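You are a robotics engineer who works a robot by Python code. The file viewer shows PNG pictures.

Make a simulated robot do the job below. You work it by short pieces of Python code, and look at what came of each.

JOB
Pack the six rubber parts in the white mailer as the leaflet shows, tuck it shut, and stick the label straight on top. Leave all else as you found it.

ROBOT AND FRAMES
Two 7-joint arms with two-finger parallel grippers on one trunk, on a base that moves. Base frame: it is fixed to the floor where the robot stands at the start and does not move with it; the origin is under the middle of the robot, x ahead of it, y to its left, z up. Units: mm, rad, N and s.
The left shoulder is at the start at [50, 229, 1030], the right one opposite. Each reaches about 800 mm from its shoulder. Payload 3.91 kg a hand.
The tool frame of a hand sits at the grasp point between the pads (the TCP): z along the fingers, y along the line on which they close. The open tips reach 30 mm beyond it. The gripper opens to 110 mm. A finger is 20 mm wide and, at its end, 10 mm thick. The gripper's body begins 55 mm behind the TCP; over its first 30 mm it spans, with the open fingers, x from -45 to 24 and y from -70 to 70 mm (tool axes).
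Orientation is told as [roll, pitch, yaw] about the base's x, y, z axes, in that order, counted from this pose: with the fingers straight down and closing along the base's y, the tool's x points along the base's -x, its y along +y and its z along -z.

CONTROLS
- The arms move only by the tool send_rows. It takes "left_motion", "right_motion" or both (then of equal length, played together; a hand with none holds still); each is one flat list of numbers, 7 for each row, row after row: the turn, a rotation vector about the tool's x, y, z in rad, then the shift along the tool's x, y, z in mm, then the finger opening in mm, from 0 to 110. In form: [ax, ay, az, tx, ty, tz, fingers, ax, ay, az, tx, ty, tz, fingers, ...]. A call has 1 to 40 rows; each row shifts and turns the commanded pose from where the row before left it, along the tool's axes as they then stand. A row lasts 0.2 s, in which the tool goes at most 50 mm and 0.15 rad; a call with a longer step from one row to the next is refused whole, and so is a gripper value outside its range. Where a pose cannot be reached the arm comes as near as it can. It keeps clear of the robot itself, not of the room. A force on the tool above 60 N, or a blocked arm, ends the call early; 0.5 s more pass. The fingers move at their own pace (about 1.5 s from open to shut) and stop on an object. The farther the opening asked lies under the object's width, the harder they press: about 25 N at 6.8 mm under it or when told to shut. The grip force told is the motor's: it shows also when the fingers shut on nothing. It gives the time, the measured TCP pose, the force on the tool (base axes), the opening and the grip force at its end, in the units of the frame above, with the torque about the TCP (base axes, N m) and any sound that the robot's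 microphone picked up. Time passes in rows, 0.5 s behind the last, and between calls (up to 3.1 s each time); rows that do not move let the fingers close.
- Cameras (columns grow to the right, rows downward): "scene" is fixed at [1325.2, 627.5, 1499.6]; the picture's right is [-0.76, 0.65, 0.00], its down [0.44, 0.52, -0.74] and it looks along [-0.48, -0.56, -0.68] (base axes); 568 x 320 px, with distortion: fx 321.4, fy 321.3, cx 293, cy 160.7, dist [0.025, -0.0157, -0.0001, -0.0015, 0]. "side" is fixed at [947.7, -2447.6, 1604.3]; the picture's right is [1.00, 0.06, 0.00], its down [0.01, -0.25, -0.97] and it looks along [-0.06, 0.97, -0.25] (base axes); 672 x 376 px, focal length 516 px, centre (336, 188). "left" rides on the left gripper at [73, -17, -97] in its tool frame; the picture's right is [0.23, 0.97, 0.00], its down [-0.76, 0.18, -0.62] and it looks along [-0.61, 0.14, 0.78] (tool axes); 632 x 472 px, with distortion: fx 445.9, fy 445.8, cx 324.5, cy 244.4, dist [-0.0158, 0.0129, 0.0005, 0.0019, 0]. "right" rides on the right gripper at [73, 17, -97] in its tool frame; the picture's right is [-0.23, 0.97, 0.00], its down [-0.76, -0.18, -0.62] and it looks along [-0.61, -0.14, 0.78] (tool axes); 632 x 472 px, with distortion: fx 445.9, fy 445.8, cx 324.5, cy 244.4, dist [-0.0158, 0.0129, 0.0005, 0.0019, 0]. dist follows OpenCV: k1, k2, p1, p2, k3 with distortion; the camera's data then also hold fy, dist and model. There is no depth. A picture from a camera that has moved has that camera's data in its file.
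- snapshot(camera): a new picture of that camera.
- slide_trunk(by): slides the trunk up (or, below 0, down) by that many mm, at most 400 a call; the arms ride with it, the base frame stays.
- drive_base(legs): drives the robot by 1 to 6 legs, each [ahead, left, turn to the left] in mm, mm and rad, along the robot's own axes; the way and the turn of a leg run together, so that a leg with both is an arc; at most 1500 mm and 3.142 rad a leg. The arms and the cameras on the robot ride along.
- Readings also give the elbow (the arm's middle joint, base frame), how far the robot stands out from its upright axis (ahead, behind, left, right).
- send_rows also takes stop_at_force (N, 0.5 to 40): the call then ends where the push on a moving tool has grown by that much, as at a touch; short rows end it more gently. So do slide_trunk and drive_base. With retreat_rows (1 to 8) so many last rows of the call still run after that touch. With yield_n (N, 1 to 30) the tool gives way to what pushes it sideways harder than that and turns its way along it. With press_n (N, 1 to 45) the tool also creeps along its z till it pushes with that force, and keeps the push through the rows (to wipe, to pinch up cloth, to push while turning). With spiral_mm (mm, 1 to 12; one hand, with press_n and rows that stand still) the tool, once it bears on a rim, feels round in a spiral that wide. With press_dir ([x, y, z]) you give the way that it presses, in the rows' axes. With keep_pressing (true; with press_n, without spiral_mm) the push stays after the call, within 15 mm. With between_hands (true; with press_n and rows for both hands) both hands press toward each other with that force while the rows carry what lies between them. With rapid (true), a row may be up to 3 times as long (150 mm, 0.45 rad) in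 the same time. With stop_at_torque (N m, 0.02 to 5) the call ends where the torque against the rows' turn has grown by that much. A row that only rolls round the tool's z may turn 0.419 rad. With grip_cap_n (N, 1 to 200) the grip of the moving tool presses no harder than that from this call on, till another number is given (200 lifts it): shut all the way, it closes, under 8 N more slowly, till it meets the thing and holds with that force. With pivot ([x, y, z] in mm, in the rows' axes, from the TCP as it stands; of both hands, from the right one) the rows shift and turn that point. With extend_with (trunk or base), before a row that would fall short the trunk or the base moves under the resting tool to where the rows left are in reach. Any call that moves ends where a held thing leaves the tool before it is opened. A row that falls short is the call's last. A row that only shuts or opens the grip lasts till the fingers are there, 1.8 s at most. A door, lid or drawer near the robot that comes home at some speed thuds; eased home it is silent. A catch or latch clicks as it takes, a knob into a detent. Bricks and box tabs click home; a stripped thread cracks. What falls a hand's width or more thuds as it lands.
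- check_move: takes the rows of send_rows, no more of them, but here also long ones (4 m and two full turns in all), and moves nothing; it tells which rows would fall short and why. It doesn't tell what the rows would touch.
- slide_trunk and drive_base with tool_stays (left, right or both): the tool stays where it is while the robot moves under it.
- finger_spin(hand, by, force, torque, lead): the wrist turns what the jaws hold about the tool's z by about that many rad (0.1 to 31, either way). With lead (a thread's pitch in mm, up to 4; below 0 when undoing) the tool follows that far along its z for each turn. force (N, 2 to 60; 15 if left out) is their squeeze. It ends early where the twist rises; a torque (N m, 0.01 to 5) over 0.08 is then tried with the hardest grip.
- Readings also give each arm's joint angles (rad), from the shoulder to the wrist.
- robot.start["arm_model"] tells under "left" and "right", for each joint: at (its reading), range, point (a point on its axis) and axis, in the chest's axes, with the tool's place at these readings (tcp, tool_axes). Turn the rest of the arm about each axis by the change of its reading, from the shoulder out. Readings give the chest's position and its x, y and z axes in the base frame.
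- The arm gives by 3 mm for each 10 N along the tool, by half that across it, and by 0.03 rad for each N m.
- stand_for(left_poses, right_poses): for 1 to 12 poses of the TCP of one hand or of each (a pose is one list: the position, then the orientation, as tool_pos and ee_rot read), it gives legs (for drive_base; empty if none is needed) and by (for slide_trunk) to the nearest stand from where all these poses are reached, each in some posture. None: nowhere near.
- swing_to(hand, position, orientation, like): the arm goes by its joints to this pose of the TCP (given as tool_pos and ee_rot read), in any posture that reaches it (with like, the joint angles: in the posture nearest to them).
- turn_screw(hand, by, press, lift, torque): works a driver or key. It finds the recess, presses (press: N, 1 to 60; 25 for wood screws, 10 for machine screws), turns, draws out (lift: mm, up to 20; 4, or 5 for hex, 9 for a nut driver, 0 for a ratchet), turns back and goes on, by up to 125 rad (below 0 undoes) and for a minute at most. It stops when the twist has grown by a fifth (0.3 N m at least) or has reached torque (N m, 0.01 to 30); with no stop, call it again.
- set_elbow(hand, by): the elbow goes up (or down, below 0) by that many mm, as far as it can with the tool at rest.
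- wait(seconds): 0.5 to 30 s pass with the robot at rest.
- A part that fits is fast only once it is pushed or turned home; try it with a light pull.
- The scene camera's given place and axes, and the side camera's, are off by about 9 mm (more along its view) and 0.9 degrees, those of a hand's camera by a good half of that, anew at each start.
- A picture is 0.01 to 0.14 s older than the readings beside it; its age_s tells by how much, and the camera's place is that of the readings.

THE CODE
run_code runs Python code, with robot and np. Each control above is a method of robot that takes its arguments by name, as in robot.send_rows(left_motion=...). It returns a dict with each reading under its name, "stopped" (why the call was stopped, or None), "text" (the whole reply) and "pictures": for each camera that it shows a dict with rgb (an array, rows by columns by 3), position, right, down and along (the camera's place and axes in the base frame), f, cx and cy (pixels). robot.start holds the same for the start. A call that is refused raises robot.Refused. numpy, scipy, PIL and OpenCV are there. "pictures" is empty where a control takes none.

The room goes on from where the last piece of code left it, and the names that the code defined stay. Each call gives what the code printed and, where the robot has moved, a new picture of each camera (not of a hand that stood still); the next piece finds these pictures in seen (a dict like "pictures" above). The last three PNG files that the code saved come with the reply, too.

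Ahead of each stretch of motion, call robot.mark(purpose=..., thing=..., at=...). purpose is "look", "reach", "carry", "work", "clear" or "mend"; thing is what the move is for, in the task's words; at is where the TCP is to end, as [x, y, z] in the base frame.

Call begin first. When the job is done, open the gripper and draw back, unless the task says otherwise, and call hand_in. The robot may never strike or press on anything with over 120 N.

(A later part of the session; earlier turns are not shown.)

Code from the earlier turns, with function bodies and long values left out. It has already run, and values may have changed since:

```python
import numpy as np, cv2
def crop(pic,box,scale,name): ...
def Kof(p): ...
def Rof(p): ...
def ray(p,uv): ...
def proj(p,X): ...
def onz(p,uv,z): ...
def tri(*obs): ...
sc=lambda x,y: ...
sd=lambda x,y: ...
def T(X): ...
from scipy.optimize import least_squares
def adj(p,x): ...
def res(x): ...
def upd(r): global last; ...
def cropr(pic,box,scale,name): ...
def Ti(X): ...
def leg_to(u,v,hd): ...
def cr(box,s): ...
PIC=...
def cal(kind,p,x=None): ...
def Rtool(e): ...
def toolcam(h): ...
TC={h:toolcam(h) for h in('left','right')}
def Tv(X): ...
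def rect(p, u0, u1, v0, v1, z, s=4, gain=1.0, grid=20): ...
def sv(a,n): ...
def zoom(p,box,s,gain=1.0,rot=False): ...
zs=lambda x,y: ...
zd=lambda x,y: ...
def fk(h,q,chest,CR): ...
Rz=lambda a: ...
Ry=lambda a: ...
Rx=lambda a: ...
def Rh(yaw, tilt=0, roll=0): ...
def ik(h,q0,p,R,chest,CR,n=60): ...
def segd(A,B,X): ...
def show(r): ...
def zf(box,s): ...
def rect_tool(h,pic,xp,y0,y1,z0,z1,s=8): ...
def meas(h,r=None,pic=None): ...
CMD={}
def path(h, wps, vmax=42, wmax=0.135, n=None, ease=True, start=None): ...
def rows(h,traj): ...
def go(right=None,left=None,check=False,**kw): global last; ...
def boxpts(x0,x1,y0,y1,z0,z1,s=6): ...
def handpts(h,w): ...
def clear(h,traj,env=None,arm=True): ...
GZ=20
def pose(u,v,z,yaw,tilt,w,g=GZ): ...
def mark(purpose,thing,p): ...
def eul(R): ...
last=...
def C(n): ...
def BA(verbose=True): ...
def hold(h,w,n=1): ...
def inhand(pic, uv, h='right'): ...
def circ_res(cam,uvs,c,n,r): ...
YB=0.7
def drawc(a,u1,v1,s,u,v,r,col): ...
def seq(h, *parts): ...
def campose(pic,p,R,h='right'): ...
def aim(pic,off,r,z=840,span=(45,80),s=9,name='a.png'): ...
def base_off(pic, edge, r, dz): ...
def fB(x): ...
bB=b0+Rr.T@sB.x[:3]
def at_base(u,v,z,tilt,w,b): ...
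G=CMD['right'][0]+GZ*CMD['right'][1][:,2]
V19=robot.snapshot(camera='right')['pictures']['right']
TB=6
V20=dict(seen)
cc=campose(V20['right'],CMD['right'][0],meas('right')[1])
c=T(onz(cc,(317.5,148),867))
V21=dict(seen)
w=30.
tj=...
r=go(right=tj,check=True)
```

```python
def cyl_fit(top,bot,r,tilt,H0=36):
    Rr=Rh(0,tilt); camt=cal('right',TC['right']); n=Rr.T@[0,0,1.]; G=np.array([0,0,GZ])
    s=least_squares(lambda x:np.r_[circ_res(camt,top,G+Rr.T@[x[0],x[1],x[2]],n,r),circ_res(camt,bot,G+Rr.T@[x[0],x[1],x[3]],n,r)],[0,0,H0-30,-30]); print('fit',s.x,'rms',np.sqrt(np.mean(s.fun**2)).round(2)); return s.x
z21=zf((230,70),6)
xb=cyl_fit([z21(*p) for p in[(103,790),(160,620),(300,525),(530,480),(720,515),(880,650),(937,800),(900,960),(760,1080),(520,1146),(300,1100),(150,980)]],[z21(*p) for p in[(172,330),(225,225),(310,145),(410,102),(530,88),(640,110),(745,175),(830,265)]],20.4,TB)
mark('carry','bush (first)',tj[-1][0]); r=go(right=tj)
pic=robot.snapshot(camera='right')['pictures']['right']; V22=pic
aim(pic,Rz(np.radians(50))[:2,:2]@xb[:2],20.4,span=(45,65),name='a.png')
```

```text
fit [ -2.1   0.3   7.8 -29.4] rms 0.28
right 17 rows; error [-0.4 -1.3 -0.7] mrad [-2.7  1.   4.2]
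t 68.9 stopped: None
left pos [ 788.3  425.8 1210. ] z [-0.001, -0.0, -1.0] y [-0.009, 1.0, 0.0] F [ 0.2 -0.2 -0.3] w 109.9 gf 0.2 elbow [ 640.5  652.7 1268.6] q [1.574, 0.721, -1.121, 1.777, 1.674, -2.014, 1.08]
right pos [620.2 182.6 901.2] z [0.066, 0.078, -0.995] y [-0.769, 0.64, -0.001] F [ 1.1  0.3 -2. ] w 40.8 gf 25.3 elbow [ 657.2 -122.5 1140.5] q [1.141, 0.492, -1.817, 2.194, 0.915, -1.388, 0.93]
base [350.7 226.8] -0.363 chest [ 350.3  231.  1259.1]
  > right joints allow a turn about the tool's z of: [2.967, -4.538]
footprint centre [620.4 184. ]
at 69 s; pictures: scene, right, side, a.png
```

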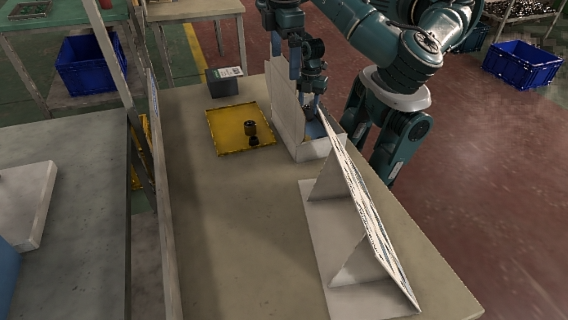

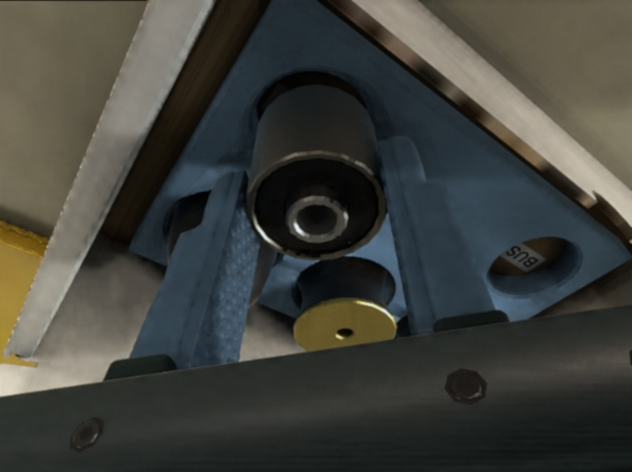

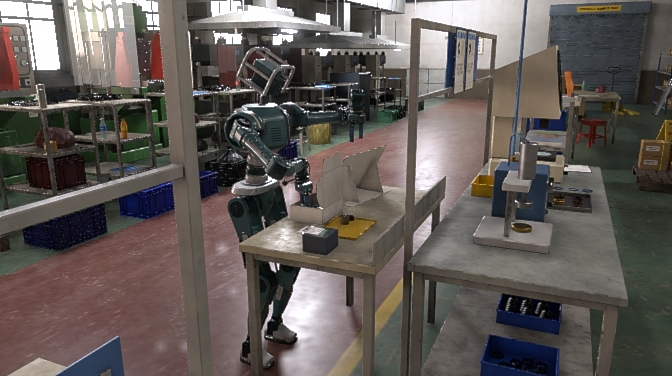

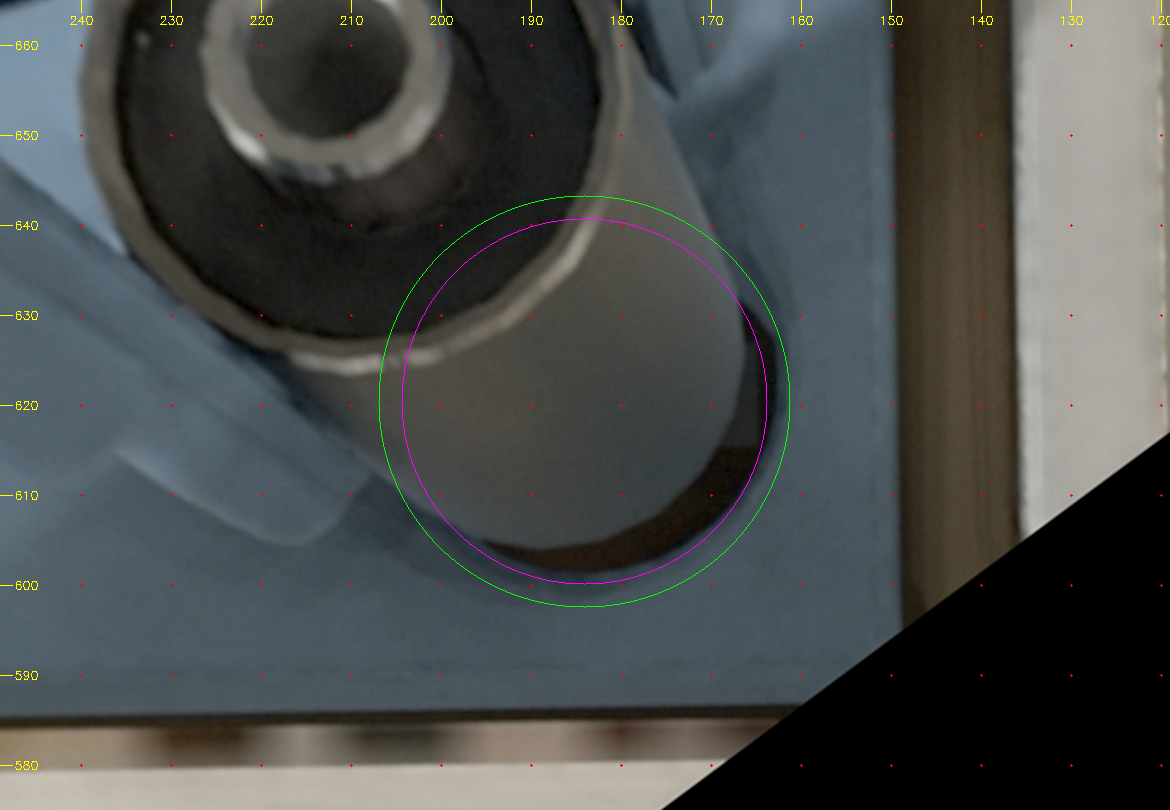

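```python
cc=campose(V22,CMD['right'][0],meas('right')[1])
sv(rect(cc,575,730,140,370,840,6,1.8,10),'a.png')
sv(np.hstack([rect(C('R2'),590,655,285,355,840.5,10,1.9,5),rect(C('R2'),590,655,150,220,840.5,10,1.9,5)]),'b.png')
p,R=meas('right',last,V22); print(p-CMD['right'][0])
```

```text
[-0.3 -0.3 -1. ]
at 69 s; pictures: a.png, b.png
```

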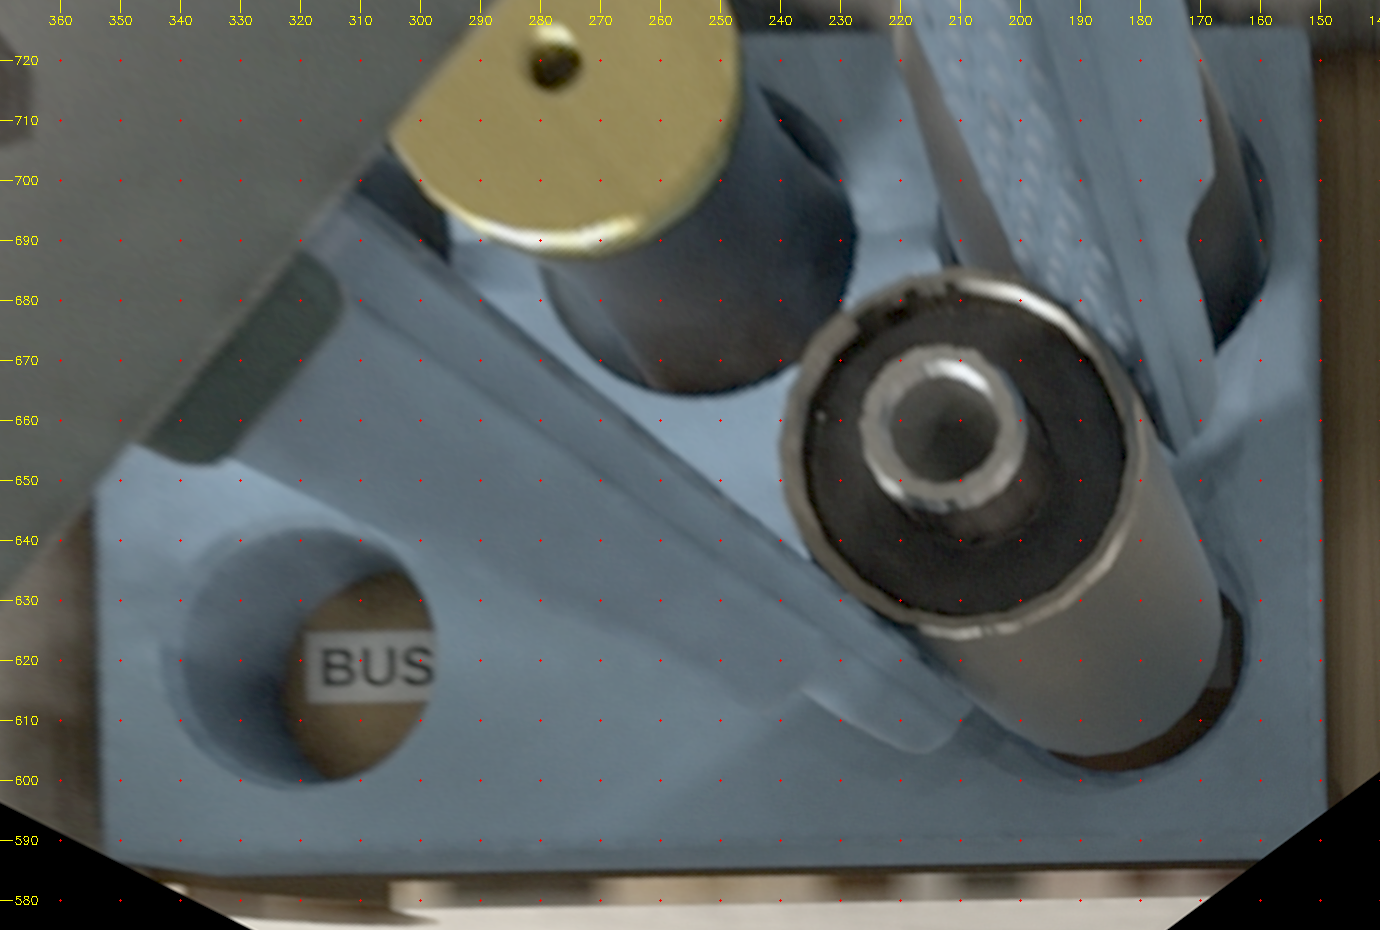

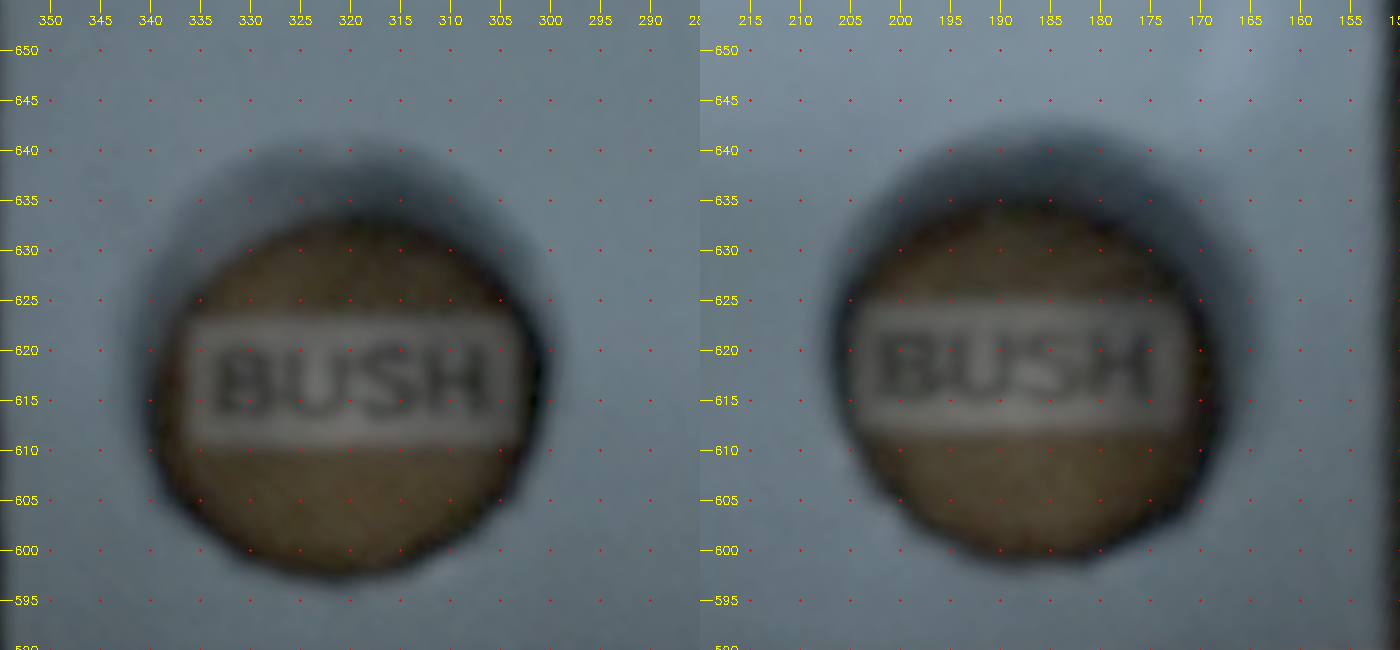

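```python
tj=path('right',[pose(623.1,185.2,875,50,TB,w),pose(623.1,185.2,852.5,50,TB,w)],vmax=5)
mark('work','bush (first), press into its pocket',tj[-1][0]); r=go(right=tj,stop_at_force=12)
p,R=meas('right'); print('G',p+GZ*R[:,2], r['right_wrist_torque'])
```

```text
right 8 rows; error [0.3 0.4 6.2] mrad [-2.7  1.   4.2]
t 71.2 stopped: stopped in row 8 (right hand): the force on the tool changed by as much as was asked; the commanded pose now lies on the row's line, as far along as the tool got
left pos [ 788.1  425.8 1210.1] z [-0.001, -0.0, -1.0] y [-0.009, 1.0, 0.0] F [-0.5 -0.3 -0.2] w 109.9 gf 0.0 elbow [ 640.5  652.7 1268.6] q [1.574, 0.721, -1.121, 1.777, 1.674, -2.014, 1.08]
right pos [622.1 184.  878.6] z [0.066, 0.078, -0.995] y [-0.769, 0.64, -0.001] F [-0.9 -0.4  0. ] w 40.8 gf 25.2 elbow [ 653.1 -123.  1125.8] q [1.1, 0.489, -1.843, 2.14, 0.864, -1.349, 0.909]
base [350.7 226.8] -0.363 chest [ 350.1  230.9 1259. ]
  > right joints allow a turn about the tool's z of: [2.967, -4.538]
  > stopped in row 8 (right hand): the force on the tool changed by as much as was asked; the commanded pose now lies on the row's line, as far along as the tool got
G [623.4 185.6 858.7] [-0.07, 0.01, -0.01]
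at 71 s; pictures: scene, right, side
```

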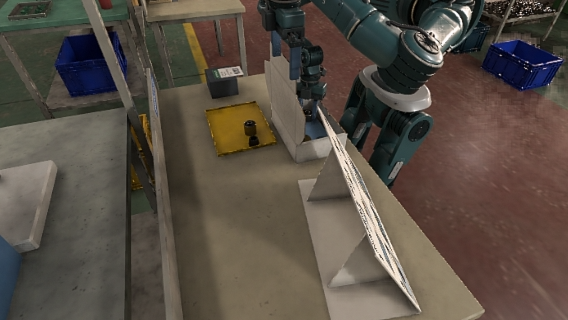

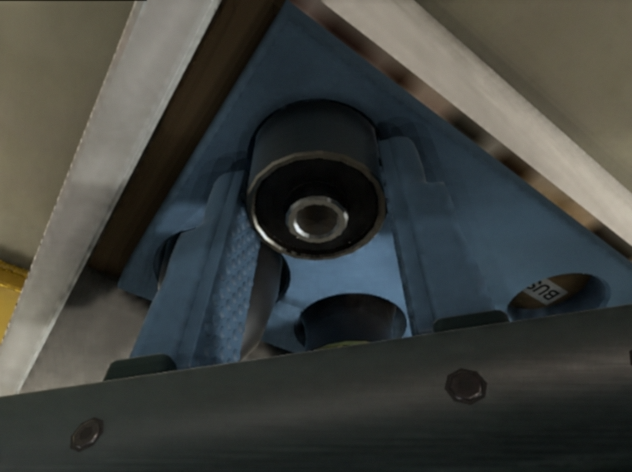

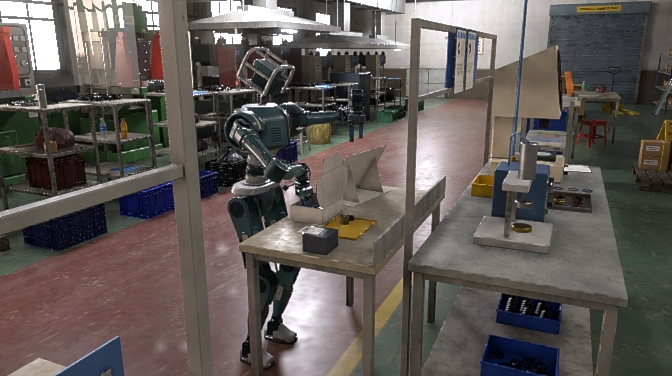

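```python
CMD['right']=list(pose(623.1,185.2,858.5,50,TB,30))
tj=seq('right',('g',48),('p',[pose(623.1,185.2,880,50,TB,48),pose(623,182,918,50,TB,48)],dict(vmax=30)))
mark('clear','bush (first)',tj[-1][0]); r=go(right=tj)
V23=robot.snapshot(camera='right')['pictures']['right']; sv(zoom(V23,(0,0,632,380),2,1.3),'a.png')
tj=path('right',[pose(632,120,940,53,TB,50),pose(685,10,945,62,TB,54),pose(780,-5,945,72,TB,56),pose(828,95,935,80,TB,56),pose(833.5,178,898,82,TB,56)])
clear('right',tj); clear('right',tj+path('right',[pose(833.5,180.5,856.5,82,TB,54)],start=tj[-1]))
```

```text
right 5 rows; error [ 1.2 -0.2 -1.4] mrad [-2.7  1.  -2.8]
t 72.8 stopped: None
left pos [ 788.3  425.8 1210. ] z [-0.001, -0.0, -1.0] y [-0.009, 1.0, 0.0] F [ 0.2  0.2 -0.1] w 109.9 gf 0.0 elbow [ 640.5  652.7 1268.6] q [1.574, 0.721, -1.121, 1.777, 1.674, -2.014, 1.08]
right pos [622.9 180.2 936.5] z [0.066, 0.077, -0.995] y [-0.764, 0.645, -0.001] F [-0.9 -0.  -1. ] w 47.7 gf 0.1 elbow [ 662.1 -130.2 1154.5] q [1.187, 0.515, -1.744, 2.265, 1.0, -1.457, 0.942]
base [350.7 226.8] -0.363 chest [ 350.3  231.  1259.1]
  > right joints allow a turn about the tool's z of: [2.618, -4.538]
clearances<40: {('fing', 'walls'): (13.9, 0), ('body', 'lid'): (28.5, 8), ('fore', 'lid'): (35.7, 13)} ikerr 0.0001 q [1.33, 0.4, -1.72, 1.47, 1.4, -1.22, -0.32] elbow [ 688.1  -96.4 1186.6]
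clearances<40: {('fing', 'walls'): (13.9, 0), ('body', 'lid'): (28.5, 8), ('fore', 'lid'): (33.2, 16)} ikerr 0.0001 q [1.26, 0.36, -1.75, 1.39, 1.36, -1.15, -0.34] elbow [ 685.7  -85.  1165.5]
at 73 s; pictures: scene, right, side, a.png
```

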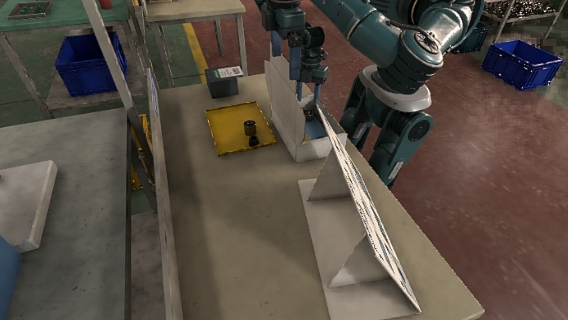

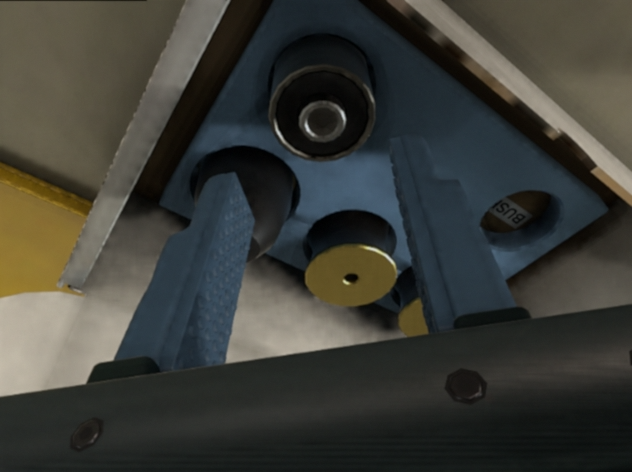

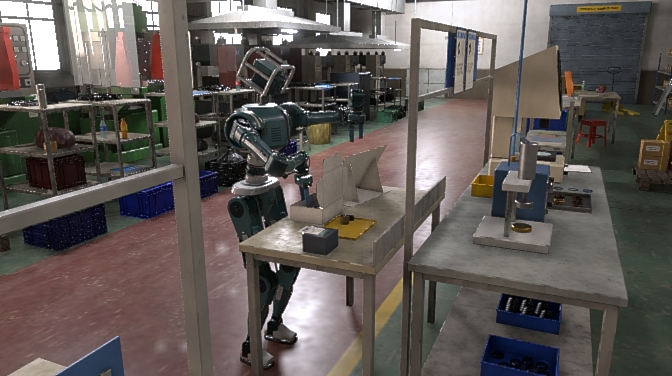

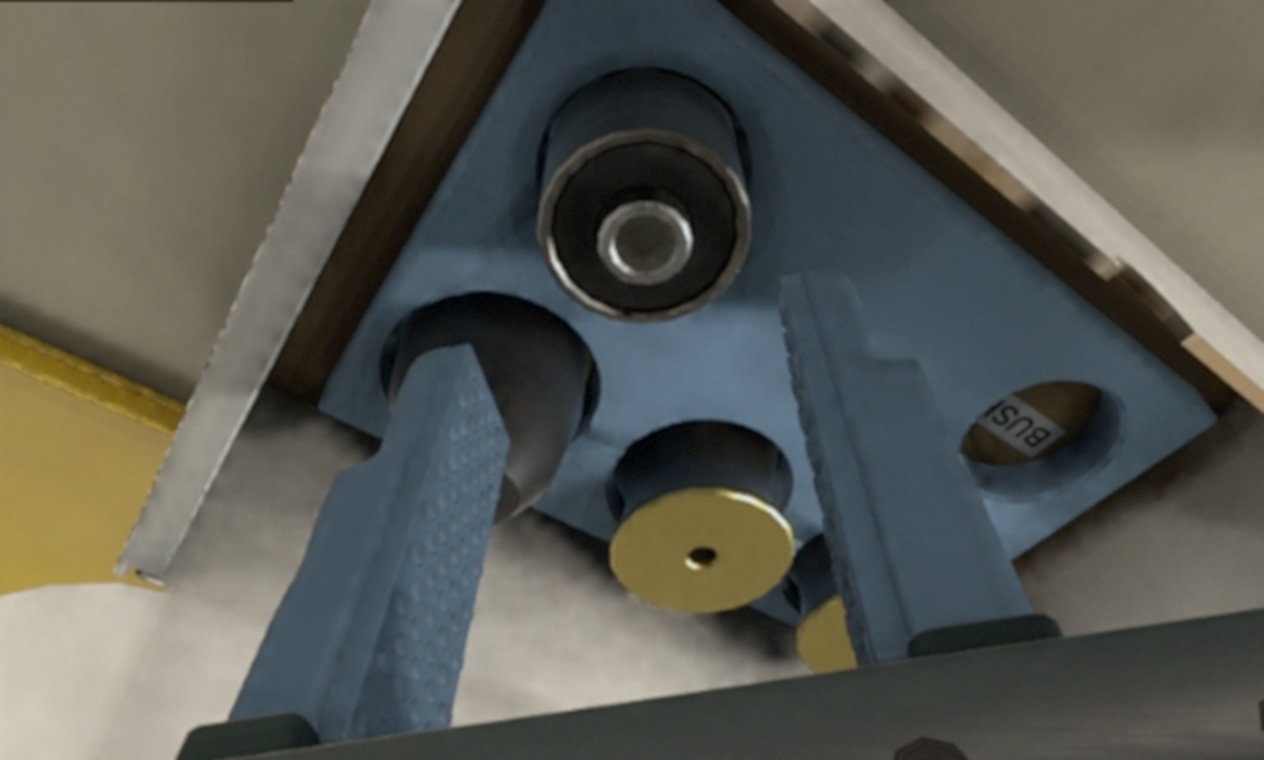

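```python
PIC['R23']=('right',V23); P23=(CMD['right'][0].copy(),meas('right')[1])
mark('reach','bush (second)',tj[-1][0]); r=go(right=tj)
V24=robot.snapshot(camera='right')['pictures']['right']; PIC['R24']=('right',V24)
cc=campose(V24,CMD['right'][0],meas('right')[1])
sv(np.hstack([rect(cc,800,870,145,215,867,8,1.8,10),rect(cc,800,870,205,275,846.5,8,1.8,10),rect(cc,800,870,205,275,826.5,8,1.8,10)]),'a.png')
```

```text
right 14 rows; error [ 1.2 -1.9 -0.7] mrad [ 4.2 -0.6  0.8]
t 76.0 stopped: None
left pos [ 788.2  425.6 1210.1] z [-0.001, -0.0, -1.0] y [-0.009, 1.0, 0.0] F [-0.3  0.1  0.4] w 109.9 gf 0.1 elbow [ 640.5  656.3 1268.2] q [1.569, 0.723, -1.122, 1.78, 1.669, -2.009, 1.079]
right pos [834.4 174.  917.2] z [0.015, 0.108, -0.994] y [-0.99, 0.138, 0.0] F [-0.6 -0.2  0. ] w 56.0 gf 0.0 elbow [ 687.7  -93.1 1184.5] q [1.312, 0.398, -1.703, 1.459, 1.389, -1.216, -0.326]
base [350.7 226.8] -0.363 chest [ 350.6  230.9 1262.6]
  > right joints allow a turn about the tool's z of: [3.316, -2.618]
at 76 s; pictures: scene, right, side, a.png
```

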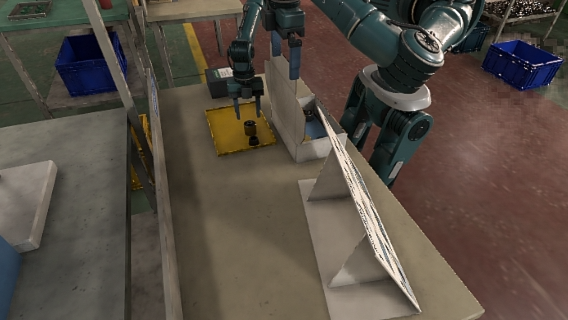

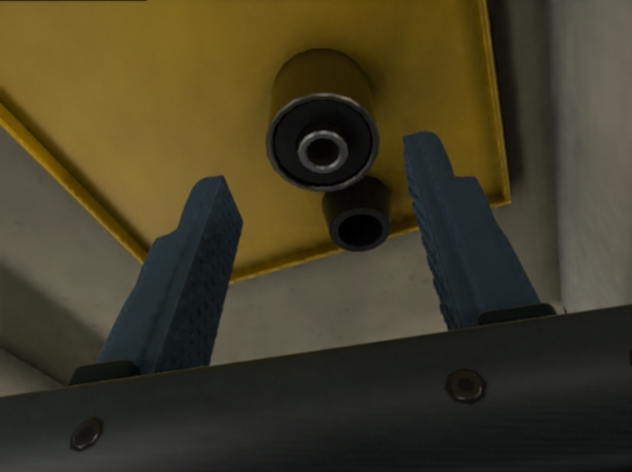

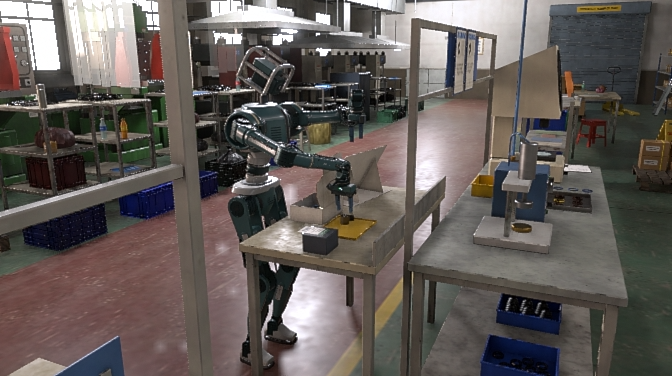

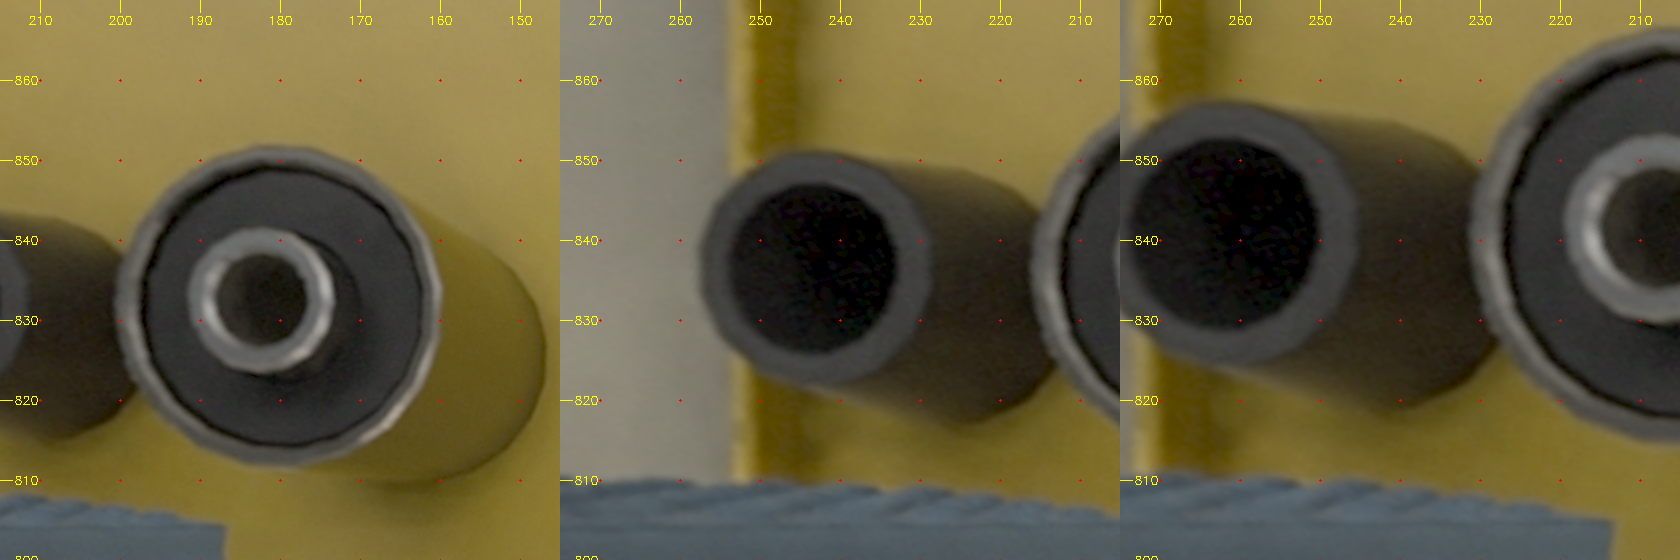

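```python
tj=seq('right',('p',[pose(832.8,181.3,856.5,82,TB,54)],dict(vmax=25)),('g',30))
mark('reach','bush (second)',tj[-1][0]); r=go(right=tj)
V25=robot.snapshot(camera='right')['pictures']['right']; sv(zoom(V25,(230,70,410,270),6,1.8),'a.png')
w=30.
tj=path('right',[pose(832.5,179,885,82,TB,w),pose(826,120,935,80,TB,w),pose(785,0,955,74,TB,w),pose(690,5,960,66,TB,w),pose(636,120,956,62,TB,w),pose(621,270,940,60,TB,w),pose(621,316,915,60,TB,w),pose(621.3,321,882,60,TB,w)])
clear('right',tj)
for p,R,w_ in tj: print(p+GZ*R[:,2],end=' ')
```

```text
right 5 rows; error [ 0.9 -0.8 -0.5] mrad [4.4 0.4 2.9]
t 77.5 stopped: None
left pos [ 788.3  425.8 1210.1] z [-0.001, -0.0, -1.0] y [-0.009, 1.0, 0.0] F [-0.   0.1 -0.1] w 109.9 gf 0.1 elbow [ 640.5  656.3 1268.2] q [1.569, 0.723, -1.122, 1.78, 1.669, -2.009, 1.079]
right pos [833.4 178.4 875.9] z [0.014, 0.108, -0.994] y [-0.991, 0.136, 0.001] F [0.  0.2 0.1] w 40.7 gf 24.6 elbow [ 683.1  -83.9 1162.6] q [1.239, 0.358, -1.721, 1.375, 1.344, -1.155, -0.353]
base [350.7 226.8] -0.363 chest [ 350.6  231.  1262.6]
  > right joints allow a turn about the tool's z of: [4.014, -2.618]
clearances<40: {('body', 'lid'): (23.1, 4), ('fore', 'lid'): (32.6, 0), ('fing', 'walls'): (17.5, 18)} ikerr 0.0001 q [1.14, 0.04, -1.79, 1.83, 1.01, -1.41, 0.84] elbow [ 682.8   12.5 1128. ]
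[832.8 181.  866.8] [832.  174.2 896.7] [829.  143.4 924.1] [823.6 105.  938.9] [815.8  64.6 945.7] [804.5  24.9 950.7] [776.8   0.1 955.9] [735.4   1.5 958.6] [693.9   4.5 960. ] [664.3  30.9 959.3] [648.6  69.4 958.1] [638.  109.7 956.5] [631.1 150.7 954.3] [625.8 191.9 951.1] [622.2 233.1 946.3] [621.  274.1 939. ] [621.  311.5 921.4] [621.2 320.5 892.3] [621.3 321.  882. ]
at 78 s; pictures: scene, right, side, a.png
```

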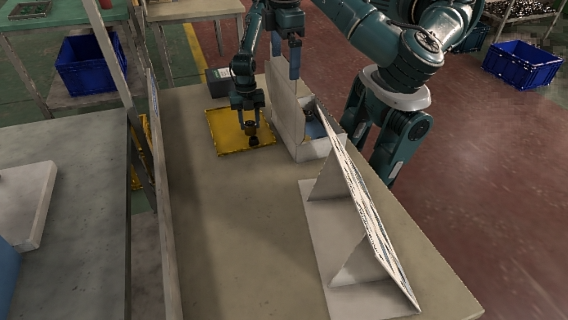

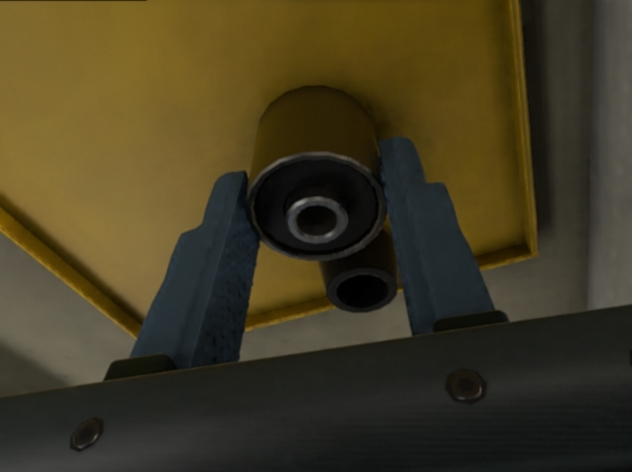

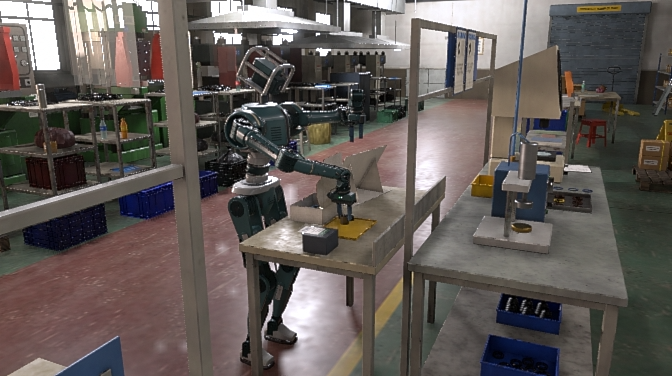

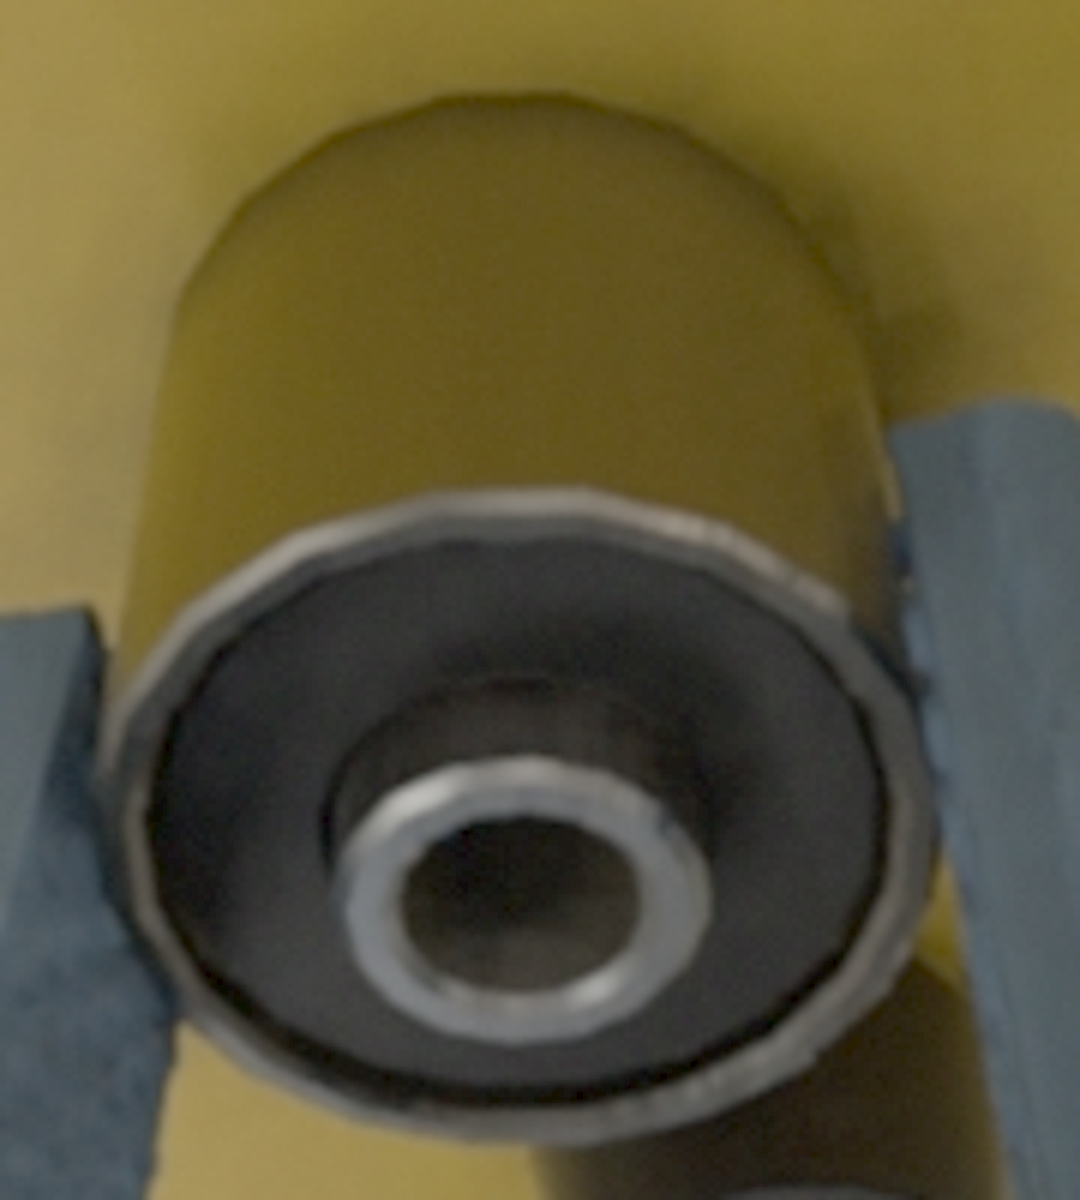

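```python
tj=path('right',[pose(832.5,179,885,82,TB,w),pose(826,120,935,80,TB,w),pose(785,-4,955,73,TB,w),pose(690,2,960,63,TB,w),pose(636,120,956,55,TB,w),pose(621,270,940,50,TB,w),pose(621,316,915,50,TB,w),pose(621.3,320.5,882,50,TB,w)])
clear('right',tj)
mark('carry','bush (second)',tj[-1][0]); r=go(right=tj)
V26=robot.snapshot(camera='right')['pictures']['right']
aim(V26,Rz(np.radians(50))[:2,:2]@np.array([-1.8,0.3]),20.4,span=(45,65),name='a.png'); print(meas('right',last,V26)[0]-CMD['right'][0])
```

```text
clearances<40: {('body', 'lid'): (23.5, 4), ('fore', 'lid'): (32.5, 0), ('fing', 'walls'): (18.8, 19)} ikerr 0.0001 q [1.12, 0.03, -1.78, 1.84, 0.99, -1.43, 1.02] elbow [ 681.1   14.2 1124.8]
right 20 rows; error [ 1.5 -0.1 -1.1] mrad [-2.2  3.2  1.4]
t 81.9 stopped: None
left pos [ 788.3  425.8 1210.2] z [-0.001, -0.0, -1.0] y [-0.009, 1.0, 0.0] F [-0.6  0.3 -0.8] w 109.9 gf 0.0 elbow [ 641.4  654.4 1270.4] q [1.576, 0.721, -1.121, 1.775, 1.674, -2.014, 1.08]
right pos [621.5 318.8 900.8] z [0.064, 0.078, -0.995] y [-0.767, 0.642, 0.001] F [ 0.   0.5 -2. ] w 40.7 gf 24.9 elbow [ 688.2   13.4 1124.5] q [1.147, 0.031, -1.787, 1.834, 1.014, -1.422, 1.021]
base [350.7 226.8] -0.363 chest [ 349.6  231.6 1257.8]
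  > right joints allow a turn about the tool's z of: [2.618, -4.189]
footprint centre [619.8 319.3]
[ 0.9  0.2 -0.8]
at 82 s; pictures: scene, right, side, a.png
```

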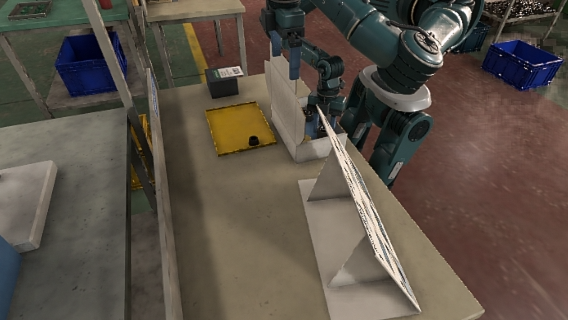

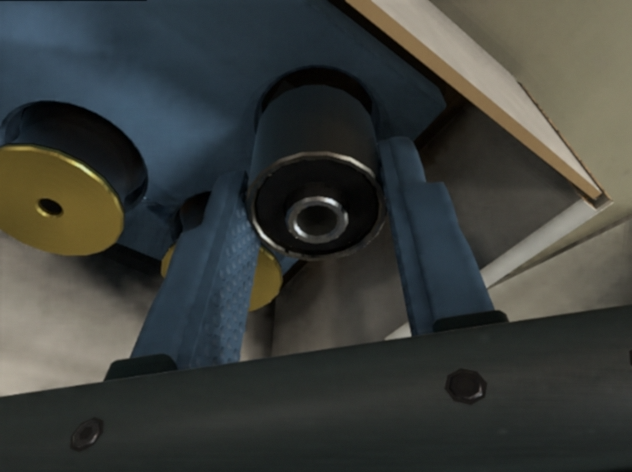

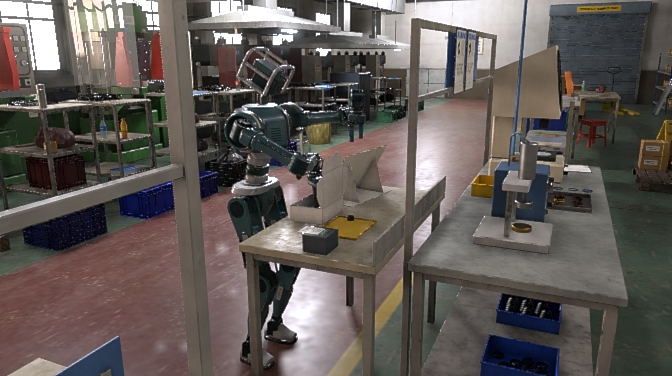

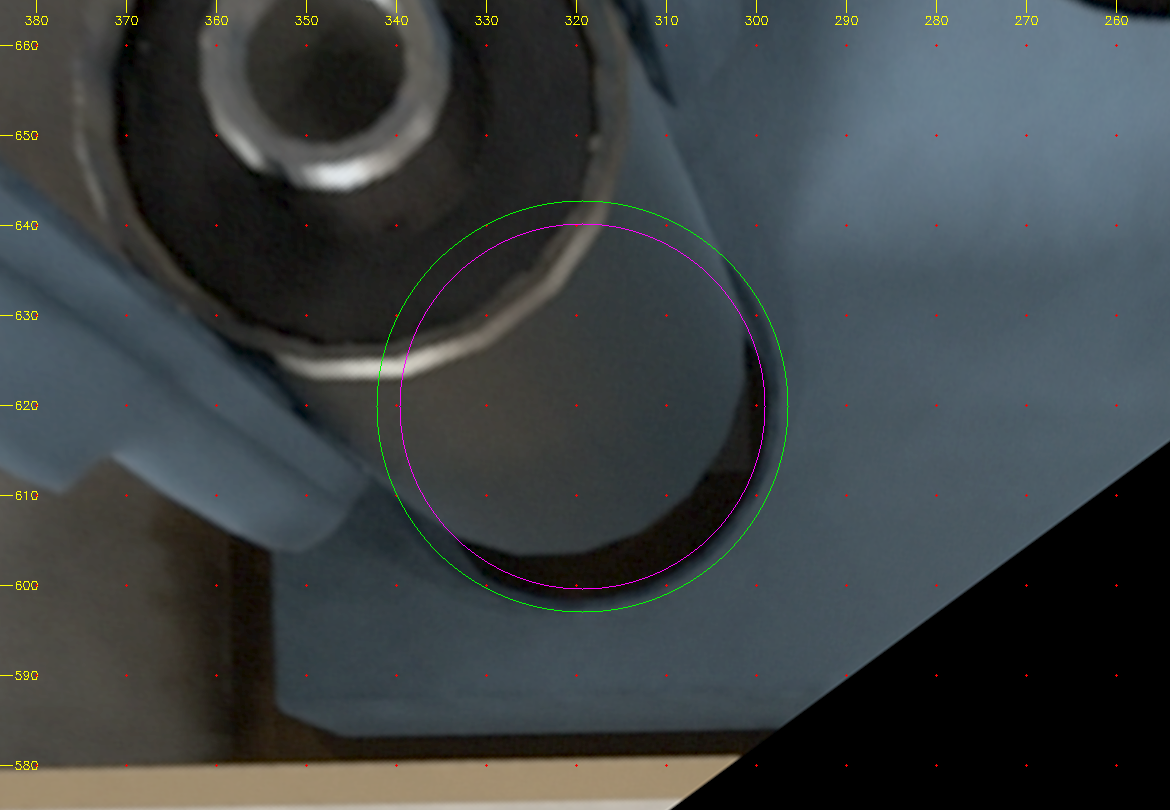

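```python
tj=path('right',[pose(620.6,320.7,875,50,TB,w),pose(620.6,320.7,852.5,50,TB,w)],vmax=5)
mark('work','bush (second), press into its pocket',tj[-1][0]); r=go(right=tj,stop_at_force=12)
p,R=meas('right'); print('G',p+GZ*R[:,2], r['right_wrist_torque'])
```

```text
right 8 rows; error [ 1.1 -0.2  5.3] mrad [ 1.1 -2.2 -0.8]
t 84.2 stopped: stopped in row 8 (right hand): the force on the tool changed by as much as was asked; the commanded pose now lies on the row's line, as far along as the tool got
left pos [ 788.1  425.7 1210.2] z [-0.001, -0.0, -1.0] y [-0.009, 1.0, 0.0] F [ 0.1  0.3 -0.3] w 109.9 gf 0.1 elbow [ 641.4  654.4 1270.4] q [1.576, 0.721, -1.119, 1.775, 1.674, -2.014, 1.08]
right pos [620.4 318.9 877.7] z [0.069, 0.081, -0.994] y [-0.766, 0.643, -0.001] F [-0.8 -0.8  0.7] w 40.7 gf 25.3 elbow [ 679.2   15.8 1115.6] q [1.107, 0.031, -1.822, 1.796, 0.963, -1.384, 1.011]
base [350.7 226.8] -0.363 chest [ 349.4  231.4 1257.7]
  > right joints allow a turn about the tool's z of: [2.618, -4.363]
  > stopped in row 8 (right hand): the force on the tool changed by as much as was asked; the commanded pose now lies on the row's line, as far along as the tool got
G [621.7 320.5 857.8] [0.02, -0.02, 0.06]
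at 84 s; pictures: scene, right, side
```

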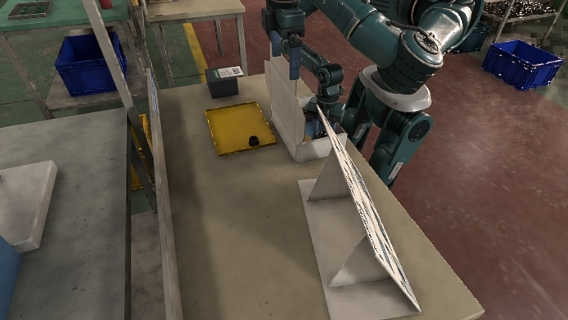

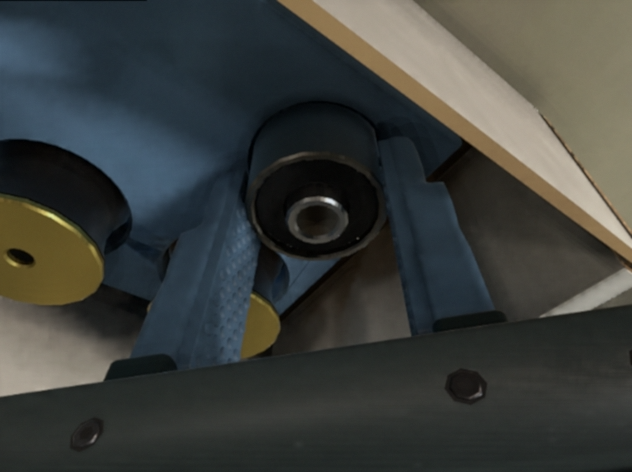

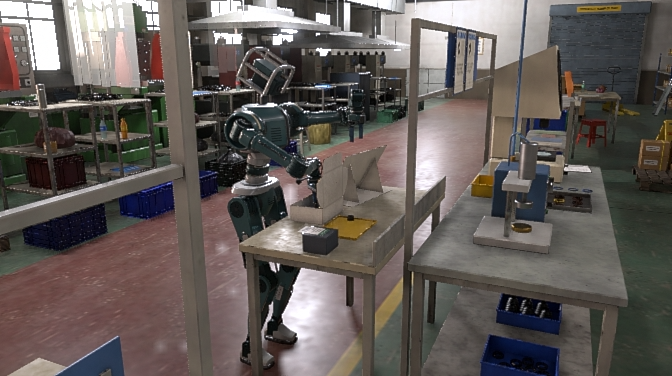

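```python
CMD['right']=list(pose(620.6,320.7,858,50,TB,30))
tj=seq('right',('g',48),('p',[pose(620.6,320.7,880,50,TB,48),pose(621,312,915,51,TB,48)],dict(vmax=30)))
mark('clear','bush (second)',tj[-1][0]); r=go(right=tj)
V27=robot.snapshot(camera='right')['pictures']['right']; P27=(CMD['right'][0].copy(),meas('right')[1])
for yw,tl in((88,6),(95,10),(105,10),(100,14)):
    tj=path('right',[pose(624,250,936,54,TB,48),pose(636,120,944,60,TB,50),pose(688,5,945,70,tl,52),pose(785,-5,945,80,tl,52),pose(832,120,928,yw-3,tl,52),pose(836.5,238,885,yw,tl,52)])
    print(yw,tl); clear('right',tj+path('right',[pose(836.5,242.5,850,yw,tl,50)],start=tj[-1]))
```

```text
right 5 rows; error [ 1.2 -0.2  0.9] mrad [-4.6 -1.4 -2.5]
t 85.8 stopped: None
left pos [ 788.3  425.8 1210. ] z [-0.001, -0.0, -1.0] y [-0.009, 1.0, 0.0] F [-0.9  1.3 -0.5] w 109.9 gf 0.0 elbow [ 641.4  654.4 1270.4] q [1.576, 0.721, -1.121, 1.775, 1.674, -2.014, 1.08]
right pos [620.8 310.2 935.8] z [0.067, 0.076, -0.995] y [-0.776, 0.631, -0.004] F [ 0.6 -0.3 -0.4] w 47.6 gf 0.0 elbow [ 688.     4.8 1141.9] q [1.189, 0.058, -1.724, 1.92, 1.063, -1.494, 1.025]
base [350.7 226.8] -0.363 chest [ 349.6  231.6 1257.8]
  > right joints allow a turn about the tool's z of: [2.443, -4.189]
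88 6
clearances<40: {('fing', 'walls'): (19.9, 0), ('body', 'lid'): (27.5, 12), ('fore', 'lid'): (8.2, 21)} ikerr 0.0001 q [1.26, 0.17, -1.77, 1.21, 1.41, -1.14, -0.43] elbow [ 695.5  -25.4 1160.2]
95 10
clearances<40: {('fing', 'walls'): (19.9, 0), ('body', 'lid'): (29.4, 12), ('fore', 'lid'): (16.2, 21)} ikerr 0.0001 q [1.26, 0.2, -1.76, 1.22, 1.46, -1.09, -0.6] elbow [ 694.   -36.1 1159.4]
105 10
clearances<40: {('fing', 'walls'): (20.0, 0), ('body', 'lid'): (32.8, 13), ('fore', 'lid'): (18.4, 21)} ikerr 0.0001 q [1.26, 0.18, -1.76, 1.19, 1.5, -1.11, -0.81] elbow [ 694.6  -31.5 1159.4]
100 14
clearances<40: {('fing', 'walls'): (19.9, 0), ('body', 'lid'): (33.8, 13), ('fore', 'lid'): (25.0, 21)} ikerr 0.0001 q [1.25, 0.23, -1.75, 1.22, 1.53, -1.05, -0.75] elbow [ 692.2  -44.6 1157.8]
at 86 s; pictures: scene, right, side
```

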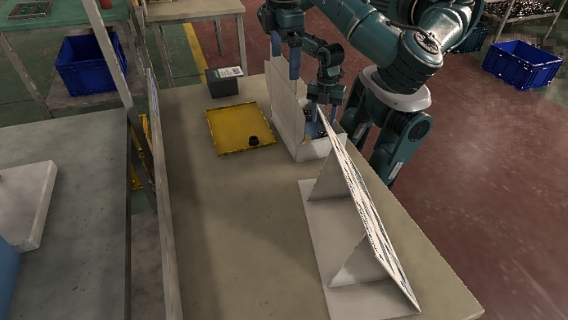

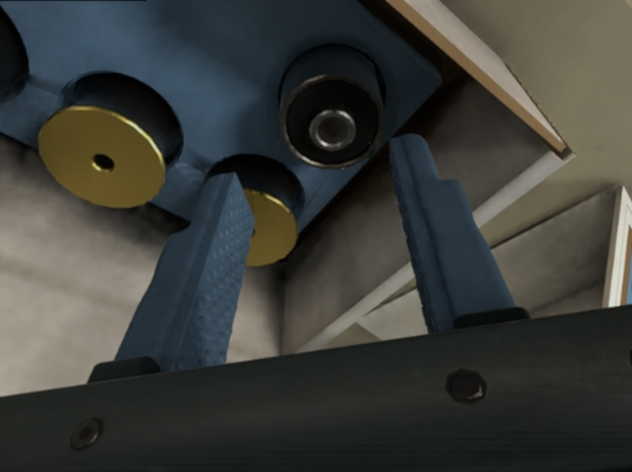

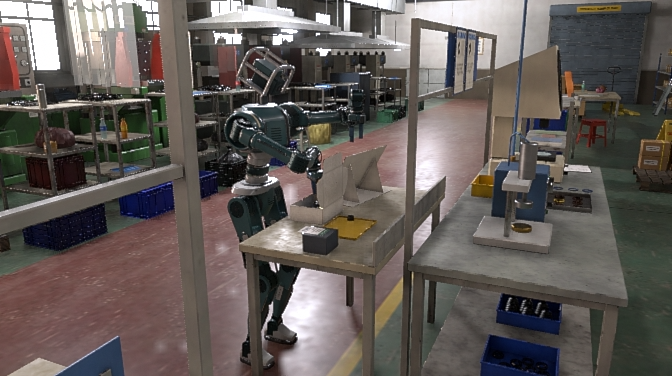

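```python
TF=12
tj=path('right',[pose(624,250,936,54,TB,48),pose(636,120,944,61,7,50),pose(688,5,945,72,10,52),pose(785,-5,945,83,TF,52),pose(832,120,925,94,TF,52),pose(836.5,236,878,97,TF,52)])
clear('right',tj+path('right',[pose(836.5,242.5,850,97,TF,50)],start=tj[-1]))
mark('reach','foot',tj[-1][0]); r=go(right=tj)
V28=robot.snapshot(camera='right')['pictures']['right']
cc=campose(V28,CMD['right'][0],meas('right')[1])
sv(np.hstack([rect(cc,805,870,210,275,846.5,10,1.9,5),rect(cc,805,870,210,275,826.5,10,1.9,5)]),'a.png'); print(meas('right',last,V28)[0]-CMD['right'][0])
```

```text
clearances<40: {('fing', 'walls'): (19.9, 0), ('body', 'lid'): (32.0, 12), ('fore', 'lid'): (20.4, 20)} ikerr 0.0001 q [1.26, 0.22, -1.76, 1.22, 1.49, -1.06, -0.66] elbow [ 693.3  -40.9 1159.2]
right 19 rows; error [ 0.6 -0.6 -1.6] mrad [-1.8  2.7 -2.3]
t 90.1 stopped: None
left pos [ 788.2  425.7 1210. ] z [-0.001, -0.0, -1.0] y [-0.009, 1.0, 0.0] F [ 0.4 -0.7  0.5] w 109.9 gf 0.1 elbow [ 641.4  654.4 1270.4] q [1.574, 0.721, -1.121, 1.777, 1.672, -2.012, 1.08]
right pos [837.6 231.2 896. ] z [-0.028, 0.205, -0.978] y [-0.993, -0.12, 0.003] F [ 0.7  0.3 -0.2] w 51.5 gf 0.1 elbow [ 696.8  -52.6 1173.4] q [1.297, 0.255, -1.738, 1.292, 1.504, -1.108, -0.641]
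base [350.7 226.8] -0.363 chest [ 349.5  230.6 1260. ]
  > right joints allow a turn about the tool's z of: [3.665, -2.269]
[ 0.2 -0.1 -1.5]
at 90 s; pictures: scene, right, side, a.png
```

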